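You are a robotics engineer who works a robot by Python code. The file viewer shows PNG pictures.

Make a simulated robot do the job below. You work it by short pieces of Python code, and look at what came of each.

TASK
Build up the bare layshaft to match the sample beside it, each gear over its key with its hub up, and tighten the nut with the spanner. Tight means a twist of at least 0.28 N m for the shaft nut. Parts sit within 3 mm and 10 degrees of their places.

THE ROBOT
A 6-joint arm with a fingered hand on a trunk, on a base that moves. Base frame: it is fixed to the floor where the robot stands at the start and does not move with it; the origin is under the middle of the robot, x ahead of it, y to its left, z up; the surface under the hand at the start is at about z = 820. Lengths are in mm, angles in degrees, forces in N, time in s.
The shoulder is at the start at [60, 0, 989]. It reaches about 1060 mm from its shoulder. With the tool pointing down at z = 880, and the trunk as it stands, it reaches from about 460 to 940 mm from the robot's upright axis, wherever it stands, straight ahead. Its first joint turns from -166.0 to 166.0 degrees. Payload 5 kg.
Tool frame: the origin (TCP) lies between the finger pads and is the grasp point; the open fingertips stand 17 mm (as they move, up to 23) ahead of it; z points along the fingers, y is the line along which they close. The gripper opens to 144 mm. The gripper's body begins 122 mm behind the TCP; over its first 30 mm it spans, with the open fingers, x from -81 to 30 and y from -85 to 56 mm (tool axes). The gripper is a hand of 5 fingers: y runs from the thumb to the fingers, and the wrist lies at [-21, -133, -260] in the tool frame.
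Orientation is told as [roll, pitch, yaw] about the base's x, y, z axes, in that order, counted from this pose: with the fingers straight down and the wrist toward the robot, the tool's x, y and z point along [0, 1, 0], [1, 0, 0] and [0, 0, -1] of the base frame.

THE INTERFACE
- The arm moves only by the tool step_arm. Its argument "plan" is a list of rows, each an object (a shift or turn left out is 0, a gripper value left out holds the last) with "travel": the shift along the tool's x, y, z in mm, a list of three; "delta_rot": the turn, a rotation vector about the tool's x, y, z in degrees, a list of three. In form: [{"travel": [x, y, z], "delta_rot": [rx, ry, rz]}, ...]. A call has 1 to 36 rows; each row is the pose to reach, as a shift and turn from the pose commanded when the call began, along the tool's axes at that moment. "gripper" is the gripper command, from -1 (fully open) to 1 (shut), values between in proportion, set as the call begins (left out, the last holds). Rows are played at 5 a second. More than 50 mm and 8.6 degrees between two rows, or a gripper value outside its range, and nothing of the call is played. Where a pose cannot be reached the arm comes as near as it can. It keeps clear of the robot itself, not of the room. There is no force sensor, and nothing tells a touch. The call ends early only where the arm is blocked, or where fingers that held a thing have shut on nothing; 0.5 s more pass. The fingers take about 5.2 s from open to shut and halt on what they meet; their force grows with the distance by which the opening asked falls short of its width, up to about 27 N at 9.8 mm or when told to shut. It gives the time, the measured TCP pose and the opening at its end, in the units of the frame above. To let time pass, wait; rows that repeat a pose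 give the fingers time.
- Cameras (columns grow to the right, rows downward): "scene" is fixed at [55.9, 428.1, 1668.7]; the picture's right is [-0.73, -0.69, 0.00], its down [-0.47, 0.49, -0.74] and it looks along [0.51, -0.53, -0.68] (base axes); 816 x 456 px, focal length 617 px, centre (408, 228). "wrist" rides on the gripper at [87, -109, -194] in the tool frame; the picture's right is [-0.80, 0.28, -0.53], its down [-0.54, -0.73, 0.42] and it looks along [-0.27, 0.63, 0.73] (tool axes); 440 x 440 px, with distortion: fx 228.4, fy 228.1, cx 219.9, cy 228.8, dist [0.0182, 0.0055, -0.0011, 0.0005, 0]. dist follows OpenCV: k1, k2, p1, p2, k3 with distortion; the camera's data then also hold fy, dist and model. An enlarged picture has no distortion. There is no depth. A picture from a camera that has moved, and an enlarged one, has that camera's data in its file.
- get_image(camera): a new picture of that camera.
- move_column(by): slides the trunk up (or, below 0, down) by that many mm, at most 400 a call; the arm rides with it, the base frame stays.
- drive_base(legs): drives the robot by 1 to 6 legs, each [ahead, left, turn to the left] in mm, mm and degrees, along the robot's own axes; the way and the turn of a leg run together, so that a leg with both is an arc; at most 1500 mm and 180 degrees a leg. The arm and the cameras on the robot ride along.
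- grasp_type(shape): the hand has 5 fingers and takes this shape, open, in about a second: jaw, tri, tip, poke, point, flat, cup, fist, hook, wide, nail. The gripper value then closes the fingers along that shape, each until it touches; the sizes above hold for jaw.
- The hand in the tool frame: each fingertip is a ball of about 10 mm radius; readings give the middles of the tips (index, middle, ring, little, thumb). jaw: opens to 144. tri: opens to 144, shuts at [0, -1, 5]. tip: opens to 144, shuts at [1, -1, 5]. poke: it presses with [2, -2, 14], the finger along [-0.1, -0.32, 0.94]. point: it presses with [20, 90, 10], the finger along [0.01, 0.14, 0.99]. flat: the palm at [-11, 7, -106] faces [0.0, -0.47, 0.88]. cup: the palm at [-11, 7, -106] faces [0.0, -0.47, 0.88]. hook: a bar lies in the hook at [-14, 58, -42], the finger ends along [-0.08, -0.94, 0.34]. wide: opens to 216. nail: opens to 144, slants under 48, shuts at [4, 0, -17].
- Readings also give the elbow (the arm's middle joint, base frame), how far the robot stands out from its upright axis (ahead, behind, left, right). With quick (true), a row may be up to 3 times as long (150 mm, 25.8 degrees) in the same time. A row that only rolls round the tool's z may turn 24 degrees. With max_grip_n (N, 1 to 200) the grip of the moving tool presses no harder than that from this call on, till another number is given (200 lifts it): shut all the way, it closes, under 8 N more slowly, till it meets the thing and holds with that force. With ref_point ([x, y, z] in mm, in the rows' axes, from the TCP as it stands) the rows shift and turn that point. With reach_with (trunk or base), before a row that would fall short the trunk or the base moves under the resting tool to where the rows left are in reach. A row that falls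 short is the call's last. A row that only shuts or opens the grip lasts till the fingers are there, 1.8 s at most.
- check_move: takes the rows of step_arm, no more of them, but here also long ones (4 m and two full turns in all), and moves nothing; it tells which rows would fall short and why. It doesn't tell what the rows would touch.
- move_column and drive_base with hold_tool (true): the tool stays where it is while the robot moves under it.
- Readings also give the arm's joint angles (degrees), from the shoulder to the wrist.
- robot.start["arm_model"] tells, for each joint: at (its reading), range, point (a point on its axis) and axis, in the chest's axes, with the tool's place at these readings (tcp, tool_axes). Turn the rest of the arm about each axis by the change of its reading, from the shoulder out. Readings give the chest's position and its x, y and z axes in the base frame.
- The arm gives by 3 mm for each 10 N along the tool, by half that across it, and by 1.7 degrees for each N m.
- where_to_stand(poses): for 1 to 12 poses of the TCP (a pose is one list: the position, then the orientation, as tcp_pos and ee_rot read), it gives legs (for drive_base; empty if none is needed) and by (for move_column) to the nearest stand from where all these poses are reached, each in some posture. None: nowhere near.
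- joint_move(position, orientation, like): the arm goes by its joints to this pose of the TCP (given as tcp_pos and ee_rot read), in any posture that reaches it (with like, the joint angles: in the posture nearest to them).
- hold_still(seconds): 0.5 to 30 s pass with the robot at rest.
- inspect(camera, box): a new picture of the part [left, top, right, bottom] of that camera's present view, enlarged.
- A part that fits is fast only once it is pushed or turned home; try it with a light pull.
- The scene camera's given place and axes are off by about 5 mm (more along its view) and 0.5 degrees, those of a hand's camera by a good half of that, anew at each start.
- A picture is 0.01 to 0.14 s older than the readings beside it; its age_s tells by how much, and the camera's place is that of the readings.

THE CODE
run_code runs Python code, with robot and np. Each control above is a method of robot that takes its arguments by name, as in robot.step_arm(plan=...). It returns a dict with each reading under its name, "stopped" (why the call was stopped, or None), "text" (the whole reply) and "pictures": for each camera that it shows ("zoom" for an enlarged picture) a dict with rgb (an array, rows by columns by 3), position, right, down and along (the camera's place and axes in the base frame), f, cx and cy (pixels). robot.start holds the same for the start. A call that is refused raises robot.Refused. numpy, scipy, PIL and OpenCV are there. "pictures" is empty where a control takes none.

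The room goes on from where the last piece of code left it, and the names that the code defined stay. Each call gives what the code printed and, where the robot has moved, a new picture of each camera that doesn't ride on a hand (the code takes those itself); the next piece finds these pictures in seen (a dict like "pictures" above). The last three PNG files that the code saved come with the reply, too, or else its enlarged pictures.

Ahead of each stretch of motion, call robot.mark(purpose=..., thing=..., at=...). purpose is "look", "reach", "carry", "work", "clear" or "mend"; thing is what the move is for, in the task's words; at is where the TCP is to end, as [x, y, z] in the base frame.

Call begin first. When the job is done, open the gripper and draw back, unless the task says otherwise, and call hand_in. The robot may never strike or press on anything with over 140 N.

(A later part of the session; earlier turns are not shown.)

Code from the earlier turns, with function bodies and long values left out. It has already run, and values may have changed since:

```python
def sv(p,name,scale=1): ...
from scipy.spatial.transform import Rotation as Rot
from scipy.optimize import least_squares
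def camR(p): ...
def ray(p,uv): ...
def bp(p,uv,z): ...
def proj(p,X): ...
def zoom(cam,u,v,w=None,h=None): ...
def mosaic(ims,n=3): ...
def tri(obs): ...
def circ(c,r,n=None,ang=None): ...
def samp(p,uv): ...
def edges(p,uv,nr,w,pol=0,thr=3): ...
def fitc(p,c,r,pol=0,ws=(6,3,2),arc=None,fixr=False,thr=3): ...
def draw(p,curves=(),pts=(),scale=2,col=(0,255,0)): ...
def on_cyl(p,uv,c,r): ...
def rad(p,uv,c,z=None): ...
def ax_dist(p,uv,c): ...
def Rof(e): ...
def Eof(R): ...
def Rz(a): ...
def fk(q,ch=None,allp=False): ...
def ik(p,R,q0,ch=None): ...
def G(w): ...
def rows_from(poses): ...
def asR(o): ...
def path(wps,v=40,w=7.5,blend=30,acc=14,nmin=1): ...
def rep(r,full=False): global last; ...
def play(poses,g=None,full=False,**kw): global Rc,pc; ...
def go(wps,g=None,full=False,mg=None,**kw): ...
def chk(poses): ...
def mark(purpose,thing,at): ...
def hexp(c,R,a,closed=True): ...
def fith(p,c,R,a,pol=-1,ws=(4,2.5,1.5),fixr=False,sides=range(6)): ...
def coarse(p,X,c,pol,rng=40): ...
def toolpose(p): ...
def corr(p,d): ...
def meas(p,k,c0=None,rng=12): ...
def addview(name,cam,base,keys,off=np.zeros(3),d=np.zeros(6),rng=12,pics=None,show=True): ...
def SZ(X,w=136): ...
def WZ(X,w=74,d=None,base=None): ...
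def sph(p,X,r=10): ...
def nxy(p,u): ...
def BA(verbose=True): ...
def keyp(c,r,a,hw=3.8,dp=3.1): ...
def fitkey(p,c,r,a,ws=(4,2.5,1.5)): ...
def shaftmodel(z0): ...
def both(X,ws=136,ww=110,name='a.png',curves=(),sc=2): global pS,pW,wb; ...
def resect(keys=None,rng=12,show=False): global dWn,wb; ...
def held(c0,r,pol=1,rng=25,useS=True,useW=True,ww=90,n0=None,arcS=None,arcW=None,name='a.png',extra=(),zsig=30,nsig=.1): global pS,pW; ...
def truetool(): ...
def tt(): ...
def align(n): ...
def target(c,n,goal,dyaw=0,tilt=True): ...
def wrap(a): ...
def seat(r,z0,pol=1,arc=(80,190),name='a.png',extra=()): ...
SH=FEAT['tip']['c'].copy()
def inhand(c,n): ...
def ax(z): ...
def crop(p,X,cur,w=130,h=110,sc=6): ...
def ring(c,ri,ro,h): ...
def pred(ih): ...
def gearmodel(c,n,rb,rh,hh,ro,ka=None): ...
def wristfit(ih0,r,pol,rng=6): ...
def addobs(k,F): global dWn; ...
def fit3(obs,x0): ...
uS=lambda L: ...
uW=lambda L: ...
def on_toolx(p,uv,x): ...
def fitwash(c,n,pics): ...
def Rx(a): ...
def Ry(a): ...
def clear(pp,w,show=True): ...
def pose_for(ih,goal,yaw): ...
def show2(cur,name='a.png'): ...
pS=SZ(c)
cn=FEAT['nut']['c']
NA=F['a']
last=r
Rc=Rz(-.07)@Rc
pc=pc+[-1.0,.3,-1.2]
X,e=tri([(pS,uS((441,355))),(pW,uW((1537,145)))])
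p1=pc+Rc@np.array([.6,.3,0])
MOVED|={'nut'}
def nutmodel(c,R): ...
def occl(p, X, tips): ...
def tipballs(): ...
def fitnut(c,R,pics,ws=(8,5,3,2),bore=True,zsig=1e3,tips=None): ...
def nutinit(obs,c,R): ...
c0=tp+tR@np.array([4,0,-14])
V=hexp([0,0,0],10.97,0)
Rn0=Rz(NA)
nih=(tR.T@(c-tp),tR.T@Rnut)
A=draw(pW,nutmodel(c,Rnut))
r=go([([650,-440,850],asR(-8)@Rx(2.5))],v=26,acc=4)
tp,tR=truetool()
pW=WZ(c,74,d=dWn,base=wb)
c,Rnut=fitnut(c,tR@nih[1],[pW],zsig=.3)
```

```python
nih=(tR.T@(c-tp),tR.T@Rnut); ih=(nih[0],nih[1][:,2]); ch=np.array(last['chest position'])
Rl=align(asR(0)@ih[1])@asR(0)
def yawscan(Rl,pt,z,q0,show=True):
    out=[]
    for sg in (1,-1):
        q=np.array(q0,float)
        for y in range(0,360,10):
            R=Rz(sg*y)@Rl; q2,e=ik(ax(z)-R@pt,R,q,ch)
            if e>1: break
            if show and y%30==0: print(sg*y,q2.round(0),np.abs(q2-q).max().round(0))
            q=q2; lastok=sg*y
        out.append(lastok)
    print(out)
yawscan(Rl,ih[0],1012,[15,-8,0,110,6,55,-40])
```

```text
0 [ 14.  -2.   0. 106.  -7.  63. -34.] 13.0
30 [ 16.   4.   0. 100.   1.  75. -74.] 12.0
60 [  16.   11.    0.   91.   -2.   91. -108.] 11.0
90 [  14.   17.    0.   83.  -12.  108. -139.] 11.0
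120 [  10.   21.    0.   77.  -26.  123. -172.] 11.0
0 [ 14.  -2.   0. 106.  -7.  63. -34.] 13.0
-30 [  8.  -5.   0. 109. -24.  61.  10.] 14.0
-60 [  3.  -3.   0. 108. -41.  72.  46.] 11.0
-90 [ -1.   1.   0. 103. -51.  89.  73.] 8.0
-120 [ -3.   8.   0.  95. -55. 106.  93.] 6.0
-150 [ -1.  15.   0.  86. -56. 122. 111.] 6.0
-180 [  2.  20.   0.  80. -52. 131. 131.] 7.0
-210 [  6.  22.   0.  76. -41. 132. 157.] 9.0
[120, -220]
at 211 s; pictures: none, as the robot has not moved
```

```python
R1=Rz(48)@Rl; p1=np.array([580,-215,1020.])-R1@ih[0]
pp=path([(p1,R1)],v=30,w=7,acc=4); chk(pp); clear(pp,20)
r=play(pp)
def nutnow(useS=True,zsig=1e3,name='a.png',**kw):
    global pS,pW,tp,tR
    resect(); tp,tR=tt(); c=tp+tR@nih[0]; pS=SZ(c); pW=WZ(c,74,d=dWn,base=wb); c,R=fitnut(c,tR@nih[1],[pS,pW] if useS else [pW],zsig=zsig,**kw); show2(nutmodel(c,R),name); return c,R
c,Rnut=nutnow()
```

```text
rows 17 ik err 0.0 max dq 5.5 end [  24.   17.    0.   82.   -3.   92. -103.]
clear [172. 172. 171. 171. 170. 170. 170. 147. 127. 105.  88.  70.  57.  48.  43.  40.  40.]
t 214.8 tcp [581.3, -218.7, 1007.1] [3.8, 13.5, 48.5] dev [0.3 0.6 0.8] [0.1 0.3 0. ] w 15.6 
w71 ['b2', 'b3', 's2', 'b0', 's3'] maxerr 0.08 dv [-0.81  0.48  0.65 -0.   -0.03  0.04]
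true [ 581.6  -219.6  1007.21] [ 3.87 13.59 48.45] true-cmd [ 0.56 -0.31  0.93] [ 0.08  0.44 -0.05]
nut [ 580.68 -215.31 1020.87] tilt [0.73 0.77] ang 78.0 n [135, 77] med 0.047 | tool [  4.47  -0.68 -13.62] [  3.74 -12.53]
at 215 s; pictures: scene, a.png
```

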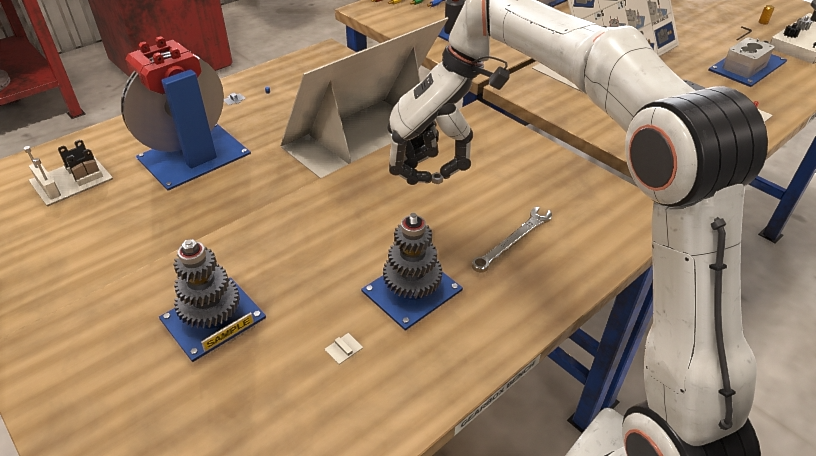

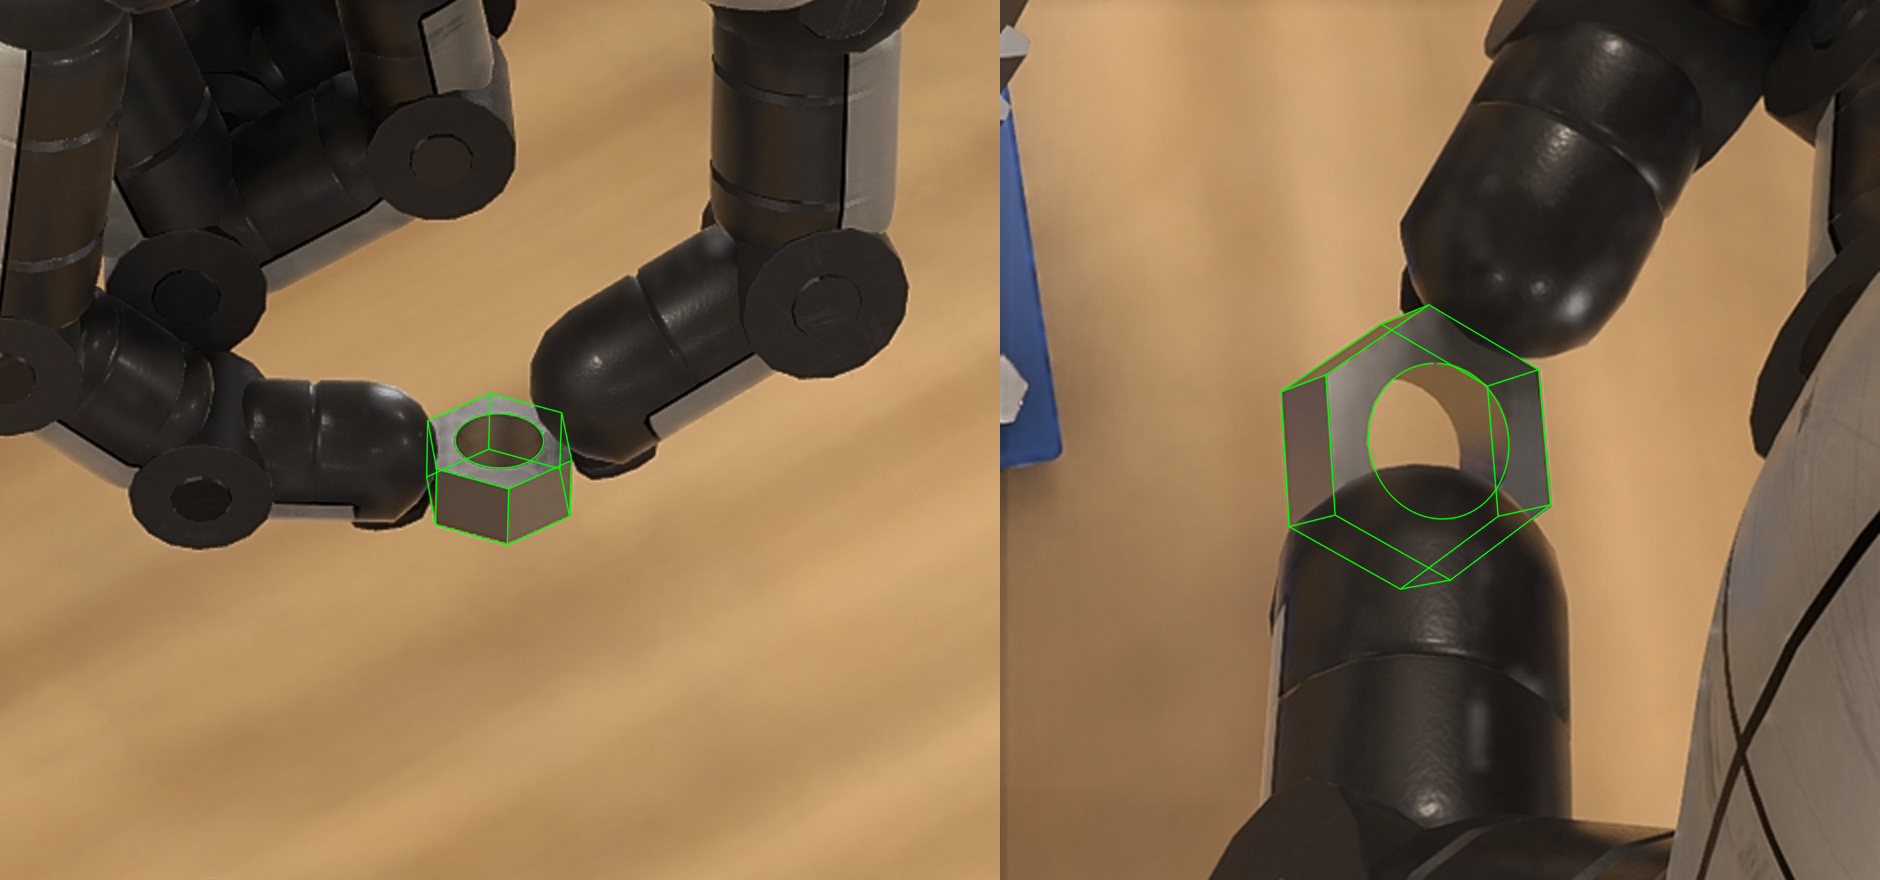

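```python
nih=(tR.T@(c-tp),tR.T@Rnut); ih=(nih[0],nih[1][:,2]); Rl=align(asR(0)@ih[1])@asR(0)
R1=Rz(100)@Rl; p1=ax(SH[2]+10+1.8)-R1@ih[0]-[.4,0,.4]
pp=path([(pc*.4+p1*.6+[0,0,8],Rz(80)@Rl),(p1+[0,0,7],R1),(p1,R1)],v=22,w=7,acc=4,blend=8); chk(pp)
r=play(pp); c,Rnut=nutnow(); print(c-10*Rnut[:,2]-SH)
```

```text
rows 14 ik err 0.0 max dq 6.1 end [  13.   19.    0.   80.  -17.  115. -151.]
t 217.8 tcp [559.1, -130.7, 1001.7] [4.1, 12.6, 100.4] dev [-0.   0.4  0.1] [-0.1  0.2 -0.1] w 12.9 
w72 ['b2', 'b3', 'b0'] maxerr 0.09 dv [ 0.5  -0.   -0.22 -0.07  0.04 -0.11]
true [ 560.86 -130.65 1002.1 ] [  4.13  12.56 100.4 ] true-cmd [1.72 0.44 0.46] [-0.08  0.28 -0.09]
nut [ 556.76 -128.91 1014.67] tilt [0.24 2.12] ang 129.2 n [96, 69] med 0.081 | tool [  4.63  -0.35 -12.5 ] [  3.44 -10.52]
[1.1  0.14 0.73]
at 218 s; pictures: scene, a.png
```

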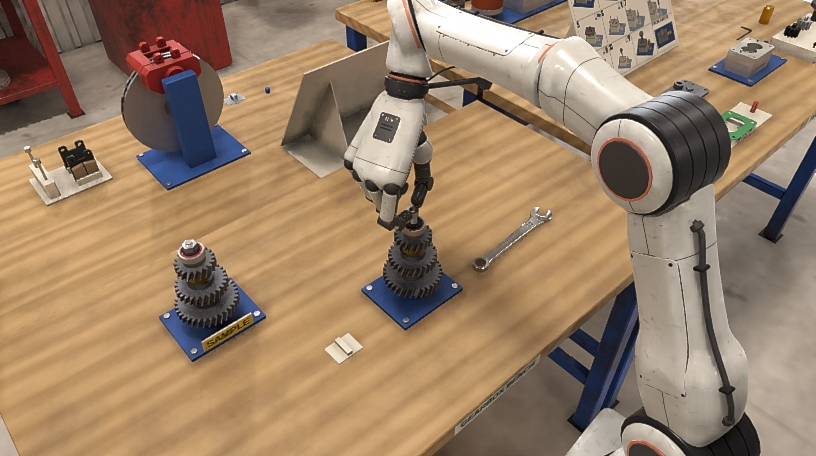

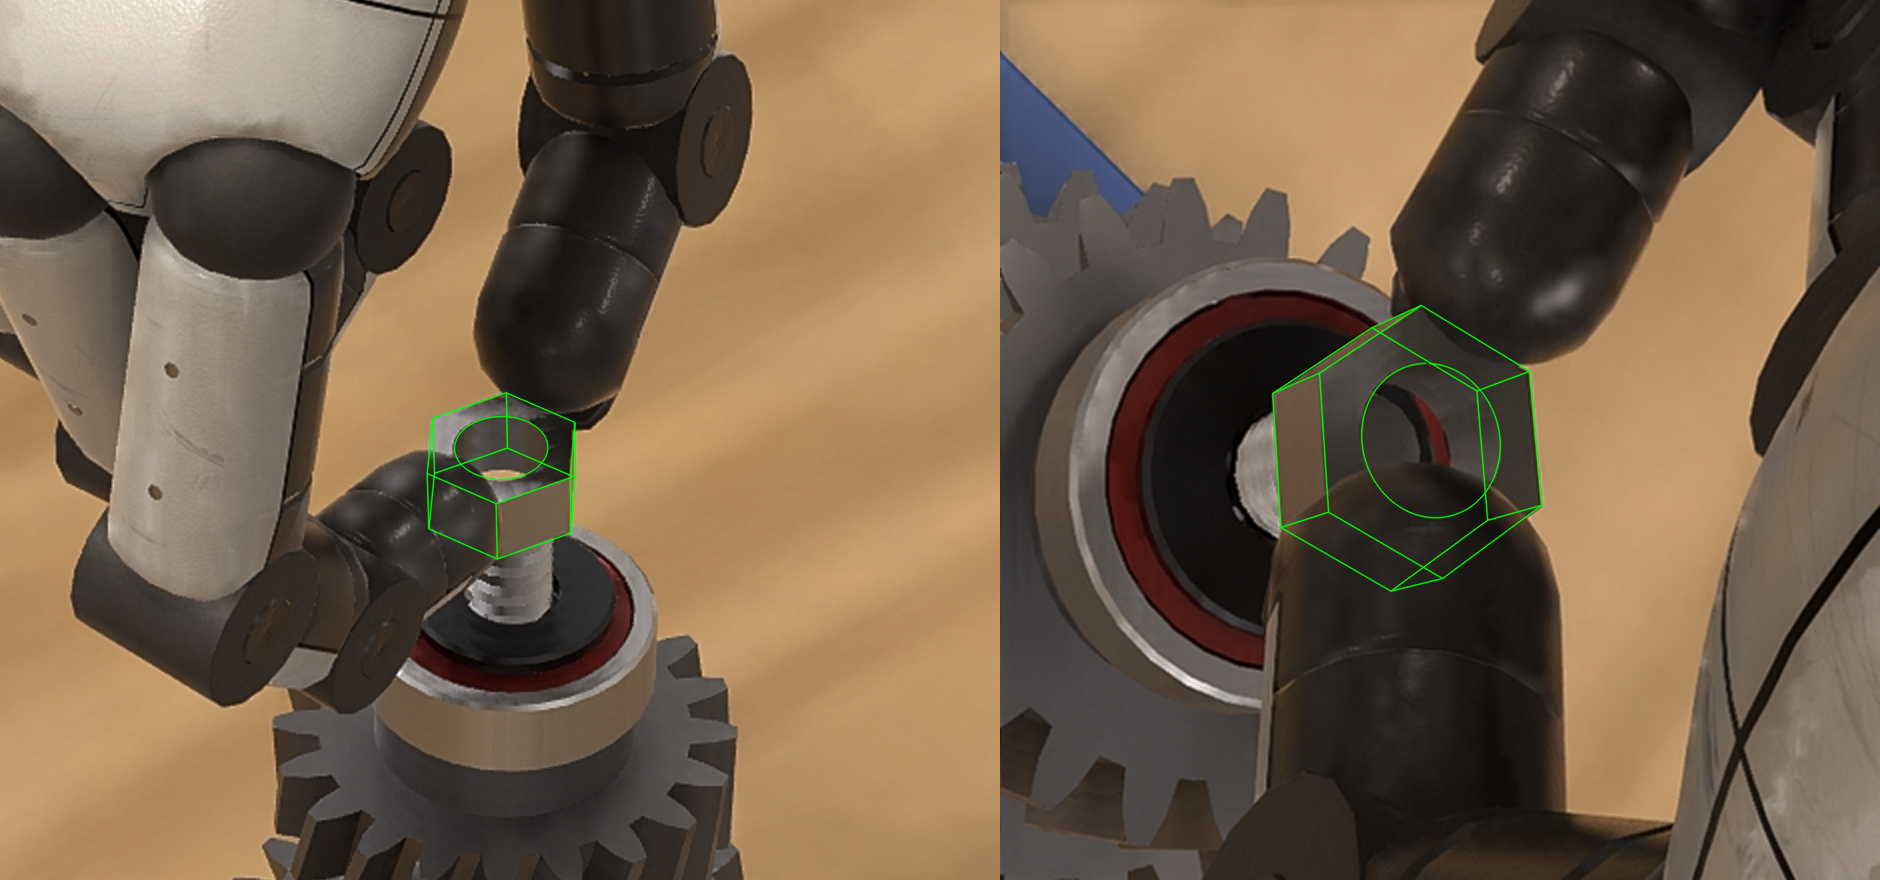

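```python
nih=(tR.T@(c-tp),tR.T@Rnut)
p0=pc.copy(); d=np.array([-.85,-.1,0])
r=play([(p0+d,Rc),(p0+d+[0,0,-.3],Rc),(p0+d+[0,0,-1.2],Rc),(p0+d+[0,0,-2.3],Rc),(p0+d+[0,0,-3.0],Rc)]); print(r['fingertips'])
c,Rnut=nutnow(); print(c-10*Rnut[:,2]-SH)
```

```text
t 219.2 tcp [560.4, -130.4, 997.3] [4.1, 12.5, 100.4] dev [ 2.1  0.8 -1.3] [-0.   0.3 -0.1] w 12.9 
[[5.5, 17.1, -15.6], [-12.5, -3.8, -81.0], [-35.8, -8.3, -90.6], [-51.3, -8.5, -97.2], [4.1, -17.9, -17.9]]
w73 ['b2', 'b3', 'b0'] maxerr 0.09 dv [ 0.32 -1.74 -0.55  0.05  0.02 -0.01]
true [ 560.22 -131.16  998.94] [  4.06  12.44 100.31] true-cmd [1.93 0.03 0.3 ] [ 0.05  0.24 -0.16]
nut [ 556.02 -129.58 1011.67] tilt [-0.09  1.07] ang 127.7 n [72, 65] med 0.095 | tool [  4.76  -0.49 -12.62] [  3.88 -11.37]
[ 0.42 -0.34 -2.27]
at 219 s; pictures: scene, a.png
```

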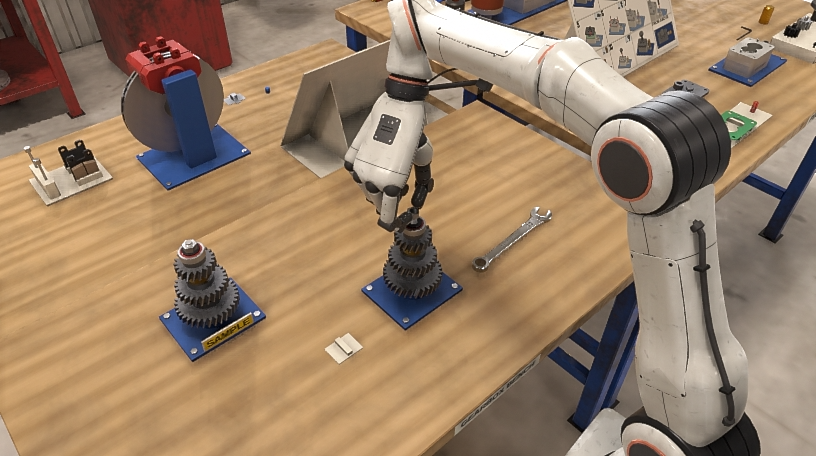

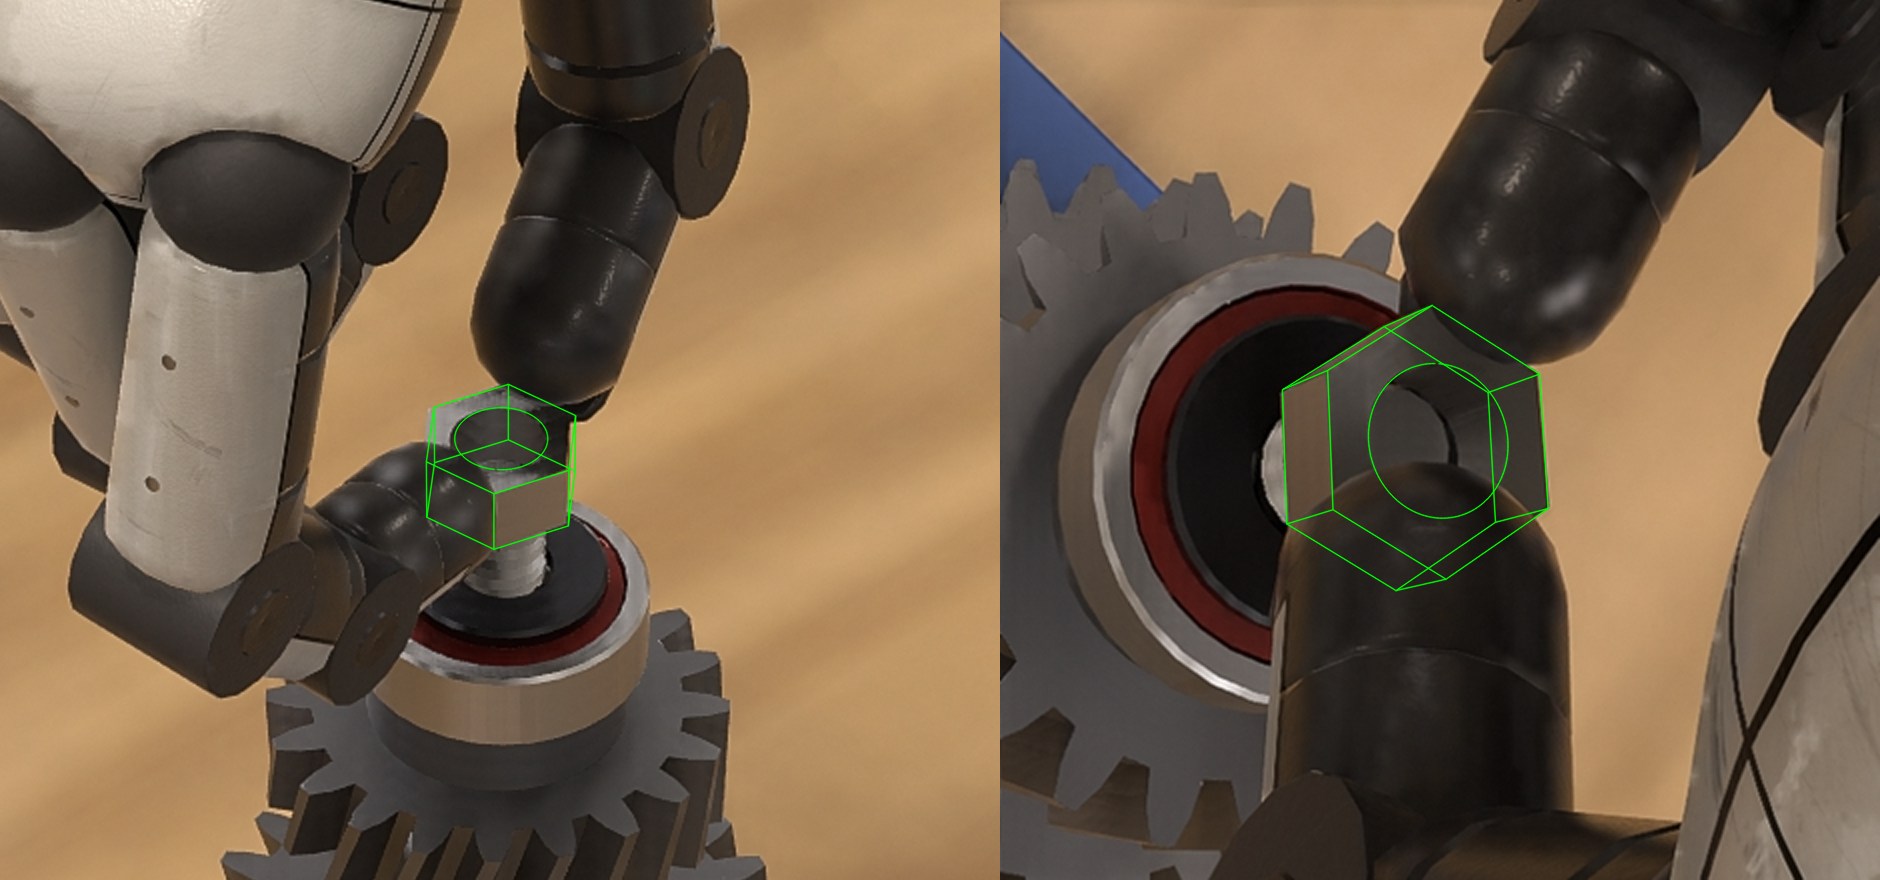

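```python
nih=(tR.T@(c-tp),tR.T@Rnut); mark('work','nut',ax(992))
p0=pc.copy(); d=np.array([-.3,.15,0])
r=play([(p0+d+[0,0,-.6],Rc),(p0+d+[0,0,-1.4],Rc),(p0+d+[0,0,-2.0],Rc)]); print(r['fingertips'])
c,Rnut=nutnow(); print(c-10*Rnut[:,2]-SH)
```

```text
t 219.9 tcp [559.6, -130.1, 997.7] [4.1, 12.5, 100.4] dev [1.6 0.9 1.1] [-0.   0.3 -0.1] w 12.9 
[[4.1, 16.5, -16.1], [-12.5, -3.8, -81.0], [-35.8, -8.3, -90.6], [-51.3, -8.5, -97.2], [4.1, -17.9, -17.9]]
w74 ['b2', 'b3', 'b0'] maxerr 0.05 dv [ 0.15 -0.61  0.83  0.09  0.03 -0.01]
true [ 559.99 -130.79  997.37] [  4.2   12.44 100.34] true-cmd [2.01 0.25 0.73] [ 0.02  0.37 -0.16]
nut [ 556.03 -129.21 1009.84] tilt [-0.1  -0.24] ang 127.6 n [85, 75] med 0.06 | tool [  4.54  -0.48 -12.37] [  4.23 -12.65]
[ 0.42  0.26 -4.1 ]
at 220 s; pictures: scene, a.png
```

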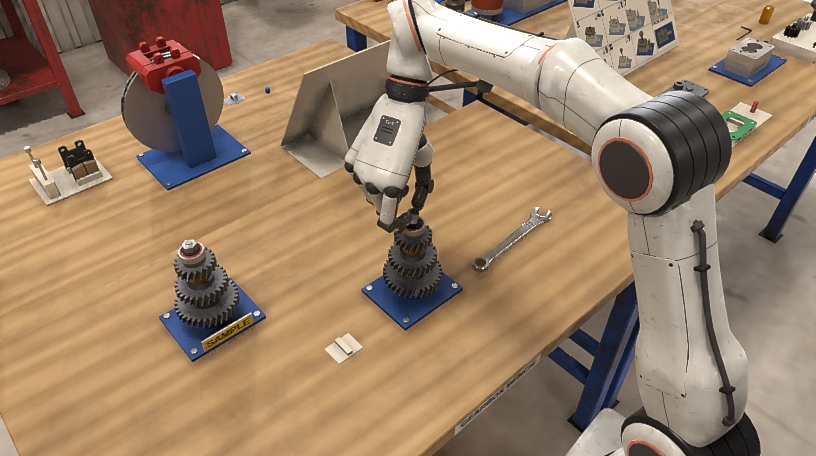

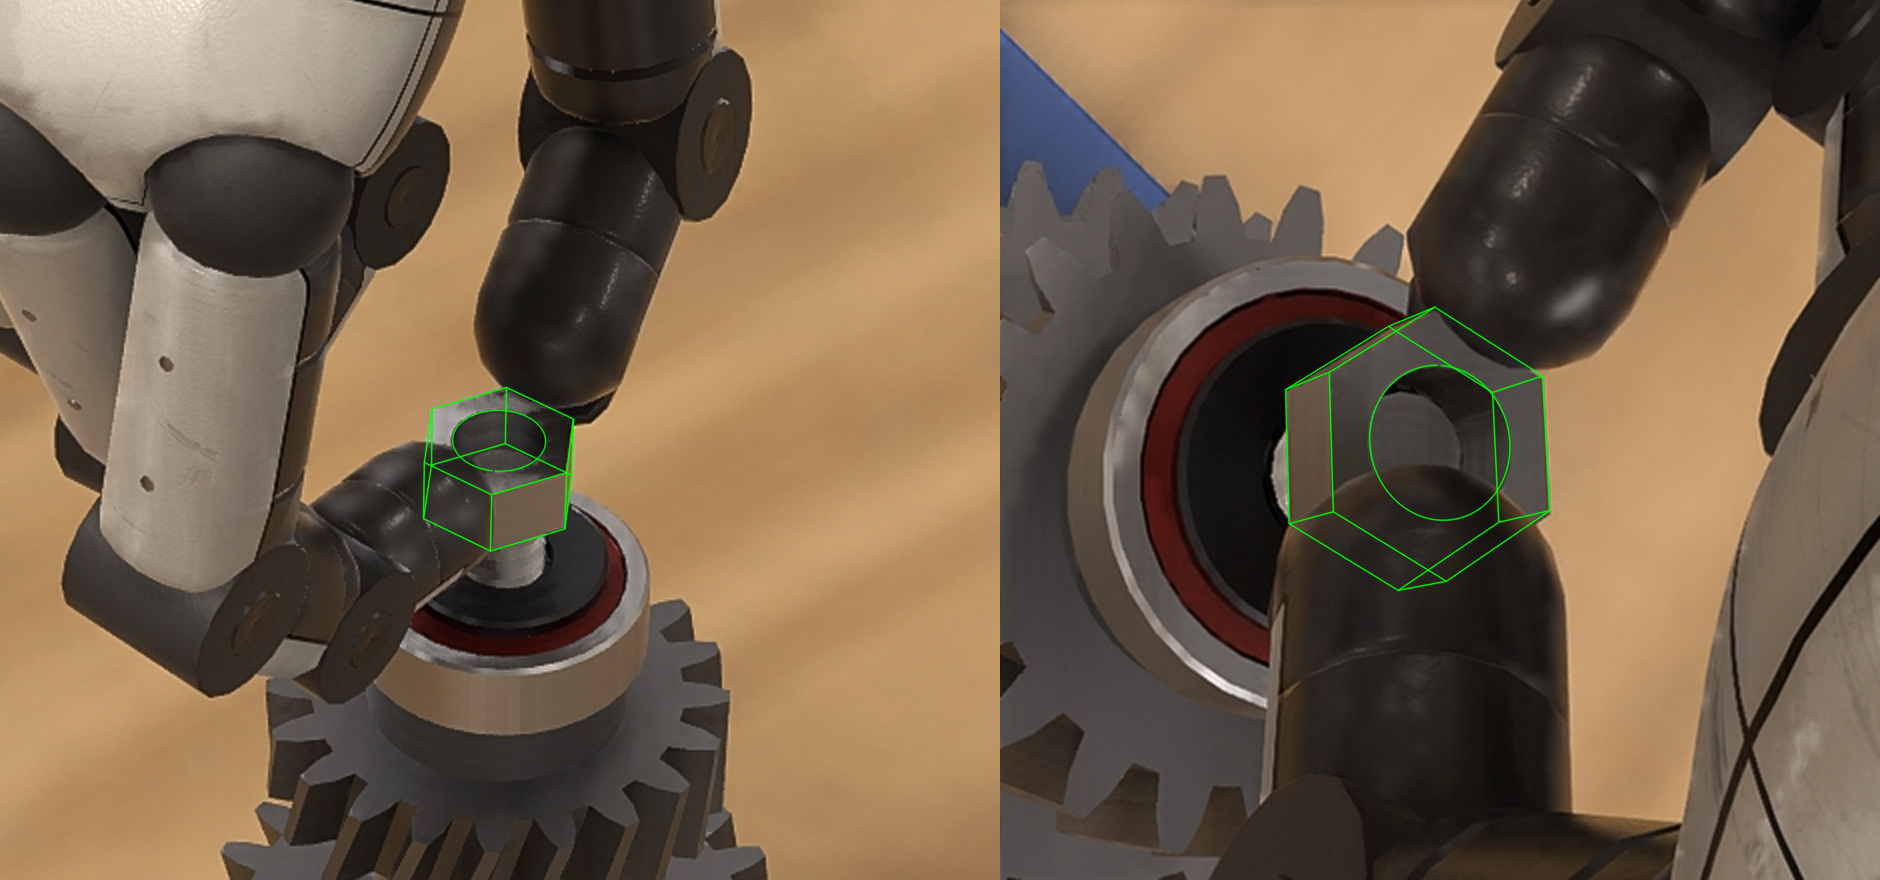

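```python
nih=(tR.T@(c-tp),tR.T@Rnut)
def prof(L,v,a):
    ta=v/a
    if L<v*ta: ta=np.sqrt(L/a); T=2*ta
    else: T=L/v+ta
    n=max(int(np.ceil(T)),1); t=np.arange(1,n+1)*T/n
    return np.where(t<ta,.5*a*t*t,np.where(t>T-ta,L-.5*a*(T-t)**2,.5*a*ta*ta+a*ta*(t-ta)))/L
def turn(pt,ang,dz,cen=None,v=8.3,a=3):
    c0=pc+Rc@pt; c1=c0+[0,0,dz]
    if cen is not None: c1[:2]=cen[:2]
    out=[]
    for s in prof(abs(ang),v,a):
        R=Rz(ang*s)@Rc; sx=min(1,s*abs(ang)/min(50,abs(ang))); out.append((c0+(c1-c0)*[sx,sx,s]-R@pt,R))
    return out
pp=turn(nih[0],-55,-2.0,SH-[.9,-.1,0]); chk(pp)
r=play(pp); print(r['fingertips'])
c,Rnut=nutnow(); print(c-10*Rnut[:,2]-SH)
```

```text
rows 10 ik err 0.0 max dq 8.4 end [ 17.   7.   0.  96.   1.  82. -92.]
t 222.3 tcp [556.4, -133.4, 995.0] [3.9, 12.7, 45.3] dev [0.6 0.1 0.4] [-0.1  0.2 -0.1] w 12.8 
[[4.1, 16.5, -16.1], [-12.5, -3.8, -81.0], [-35.8, -8.3, -90.6], [-51.3, -8.5, -97.2], [3.1, -18.0, -17.5]]
w75 ['b1', 'b2', 'b3', 's1', 's2', 's3'] maxerr 0.11 dv [-0.2   0.24 -0.74  0.04  0.    0.01]
true [ 557.07 -133.6   995.49] [ 4.02 12.6  45.29] true-cmd [ 1.31 -0.06  0.84] [ 0.08  0.18 -0.18]
nut [ 555.55 -129.33 1007.04] tilt [-1.04  2.98] ang 75.4 n [111, 85] med 0.092 | tool [  4.9   -0.6  -11.39] [  6.78 -11.2 ]
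[ 0.11 -0.42 -6.89]
at 222 s; pictures: scene, a.png
```

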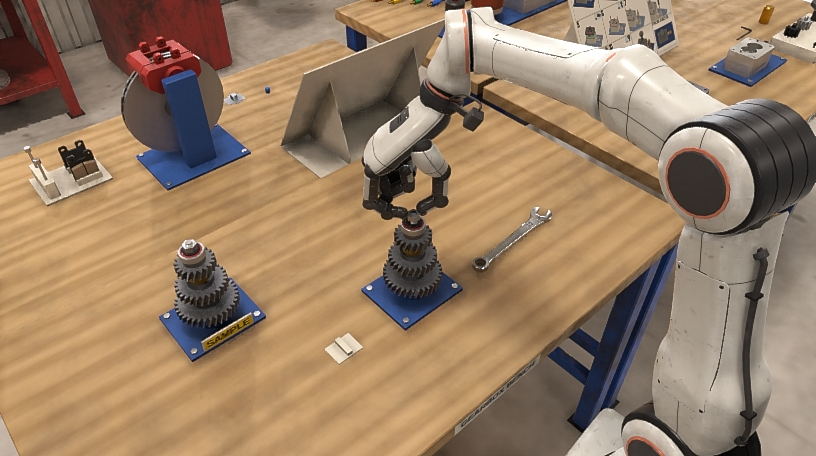

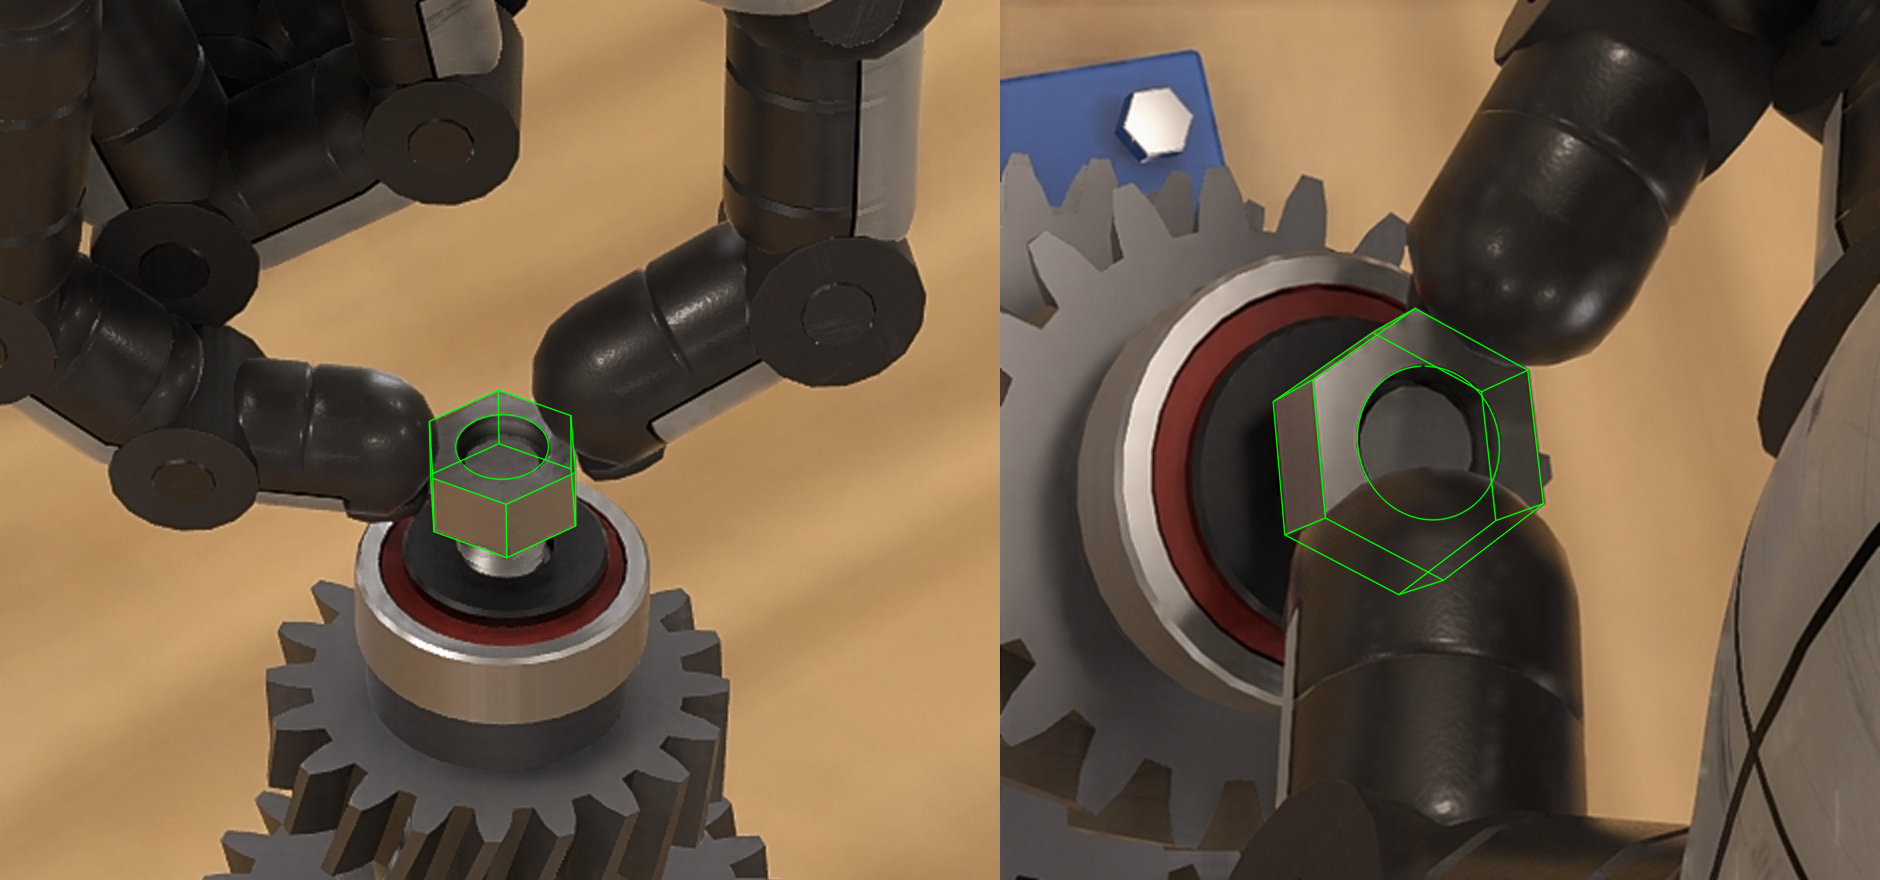

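```python
nih=(tR.T@(c-tp),tR.T@Rnut); ptn=np.array([4.6,-.5,-12.0])
pp=turn(ptn,-20,-4.5,None,v=3,a=1.5)
r=play(pp); print(r['fingertips'])
c,Rnut=nutnow(); print(c-10*Rnut[:,2]-SH)
```

```text
t 224.3 tcp [555.8, -132.2, 993.3] [3.8, 12.7, 25.6] dev [1.6 1.5 3.2] [-0.1  0.1  0.2] w 13.5 
[[4.1, 16.5, -16.1], [-12.5, -3.8, -81.0], [-35.8, -8.3, -90.6], [-51.3, -8.5, -97.2], [2.0, -17.7, -17.9]]
w76 ['b1', 'b2', 'b3', 's2', 's3'] maxerr 0.09 dv [-0.75 -0.03 -0.02  0.17 -0.08 -0.51]
true [ 556.11 -133.26  993.36] [ 3.92 12.77 26.05] true-cmd [1.86 0.43 3.22] [-0.03  0.26  0.61]
nut [ 556.15 -129.86 1004.97] tilt [0.24 0.99] ang 59.5 n [93, 91] med 0.046 | tool [  3.83  -1.08 -11.43] [  4.61 -12.12]
[ 0.48 -0.61 -8.97]
at 224 s; pictures: scene, a.png
```

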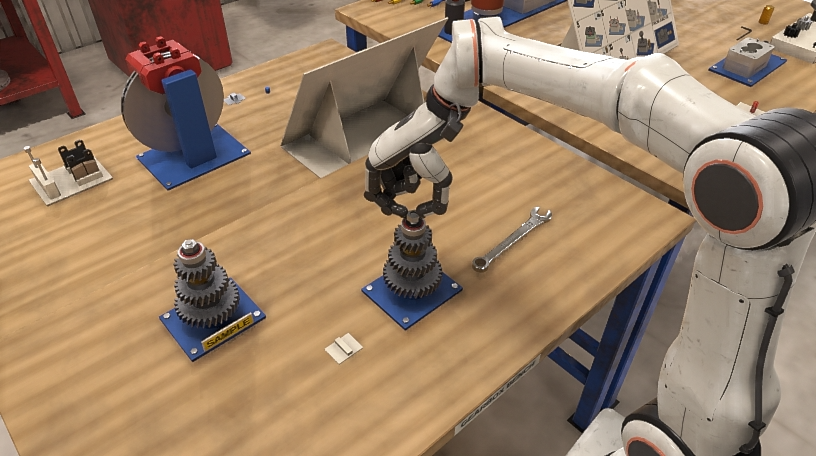

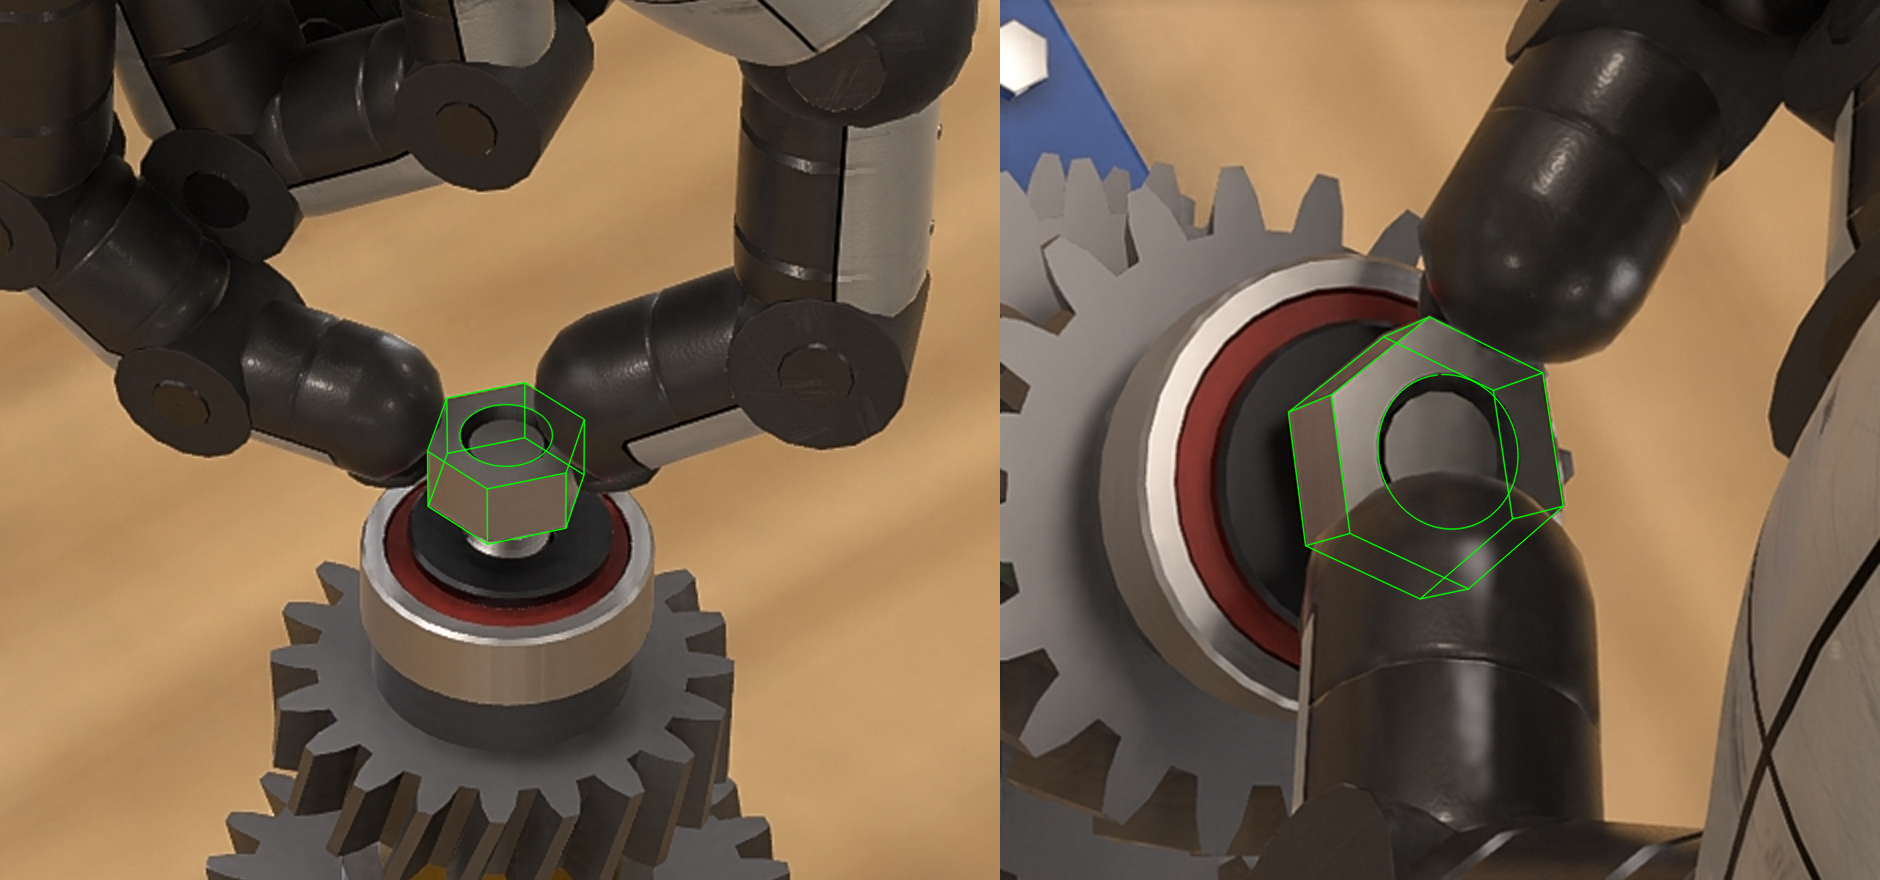

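```python
nih=(tR.T@(c-tp),tR.T@Rnut); ptn=np.array([4.2,-.8,-11.6])
pp=turn(ptn,-90,0.6,SH-[.9,-.1,0]); chk(pp)
r=play(pp); print(r['fingertips'])
c,Rnut=nutnow(useS=False,zsig=.1); print(c-10*Rnut[:,2]-SH)
```

```text
rows 14 ik err 0.0 max dq 12.2 end [  1.  -3.   0. 109. -43.  73.  53.]
t 227.2 tcp [551.7, -128.5, 994.2] [4.0, 12.2, -64.4] dev [0.8 0.7 3.5] [-0.2 -0.3  0.1] w 13.5 
[[4.2, 17.2, -17.0], [-12.5, -3.8, -81.0], [-35.8, -8.3, -90.6], [-51.3, -8.5, -97.2], [3.9, -17.4, -17.9]]
w77 ['b1', 'b2', 'b0'] maxerr 0.04 dv [ 0.03  0.29 -0.94 -0.01 -0.05 -0.65]
true [ 552.12 -129.12  993.24] [  3.98  12.29 -63.74] true-cmd [1.25 0.05 2.5 ] [-0.16 -0.23  0.8 ]
nut [ 555.81 -129.78 1004.91] tilt [-0.01  0.61] ang -28.8 n [76] med 0.02 | tool [  3.83  -0.31 -11.64] [  4.14 -12.84]
[ 0.19 -0.46 -9.03]
at 227 s; pictures: scene, a.png
```

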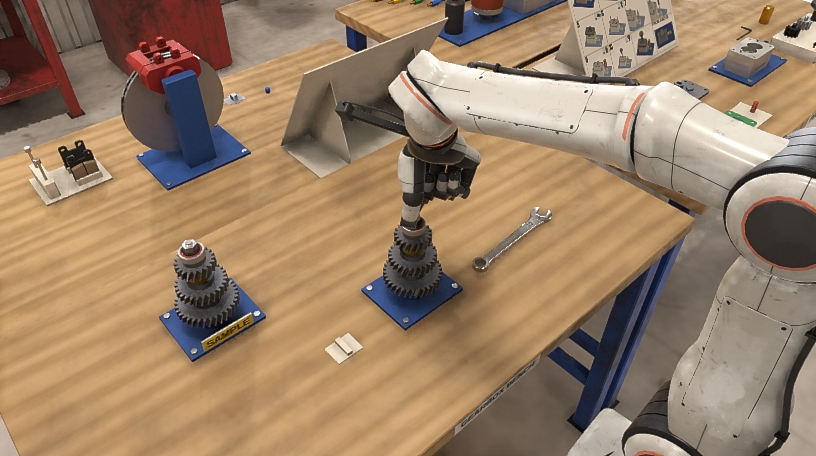

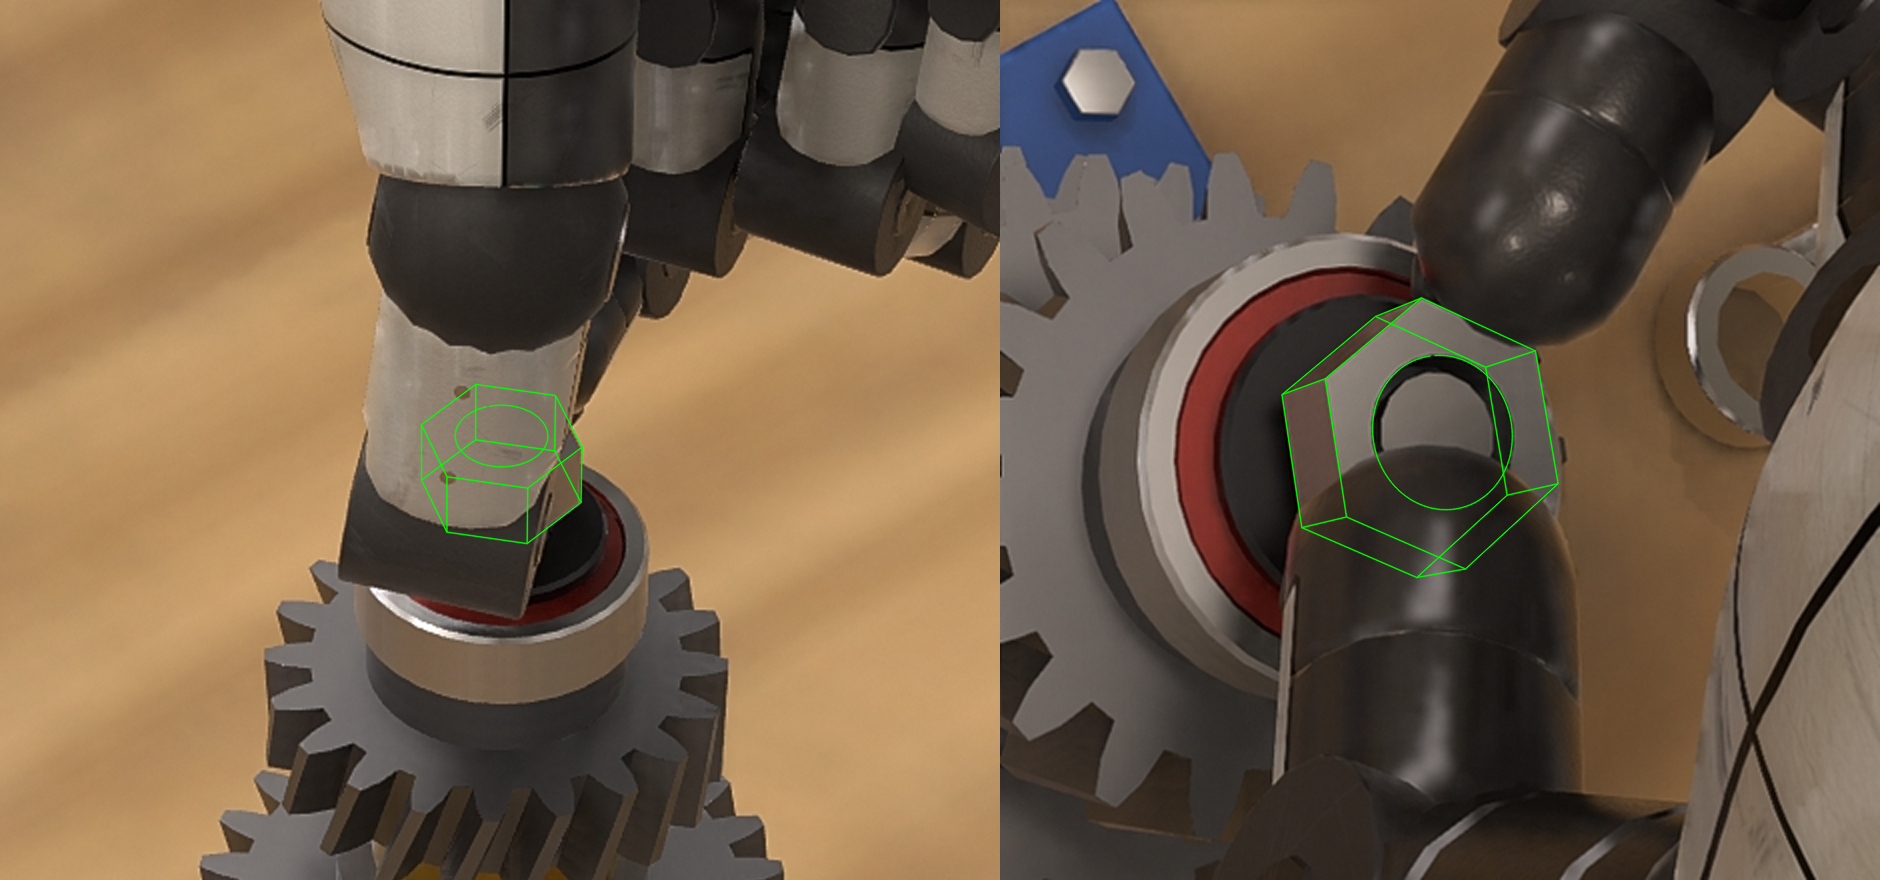

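```python
nih=(tR.T@(c-tp),tR.T@Rnut)
pp=turn(ptn,-140,-0.1,SH-[.9,-.1,0]); chk(pp); print(robot.check_move(plan=rows_from(pp))['text'])
```

```text
rows 20 ik err 0.0 max dq 6.6 end [  5.  23.   0.  77. -43. 132. 153.]
every row is in reach
fingertips at the last pose, as now bent (base frame): [[540.0, -121.0, 1003.0], [554.0, -105.0, 1070.0], [567.0, -83.0, 1079.0], [572.0, -68.0, 1085.0], [570.0, -134.0, 1013.0]]
at 227 s; pictures: scene
```

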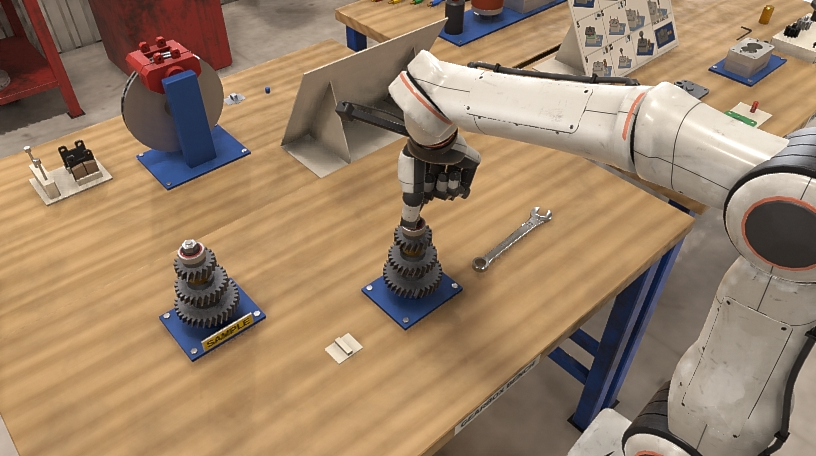

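```python
r=play(pp); print(r['fingertips'],r['joint angles'])
c,Rnut=nutnow(); print(c-10*Rnut[:,2]-SH)
```

```text
t 231.6 tcp [559.5, -125.4, 992.6] [4.1, 12.5, 155.3] dev [1.7 1.6 2. ] [-0.2  0.1 -0.2] w 12.8 
[[4.2, 17.2, -17.0], [-12.5, -3.8, -81.0], [-35.8, -8.3, -90.6], [-51.3, -8.5, -97.2], [4.3, -17.8, -18.1]] [5.2, 22.7, 0.0, 76.4, -44.0, 133.0, 152.5]
w78 ['b3', 's1', 's2', 'b0'] maxerr 0.11 dv [ 0.17 -0.53 -0.86  0.24 -0.09 -0.24]
true [ 559.49 -125.64  992.41] [  4.36  12.54 155.64] true-cmd [1.72 1.32 1.76] [-0.48  0.2   0.1 ]
nut [ 555.56 -129.3  1004.18] tilt [ 0.33 -1.75] ang -162.9 n [5, 72] med 0.074 | tool [  5.84  -0.53 -11.53] [  5.69 -13.56]
[-0.12  0.43 -9.76]
at 232 s; pictures: scene, a.png
```

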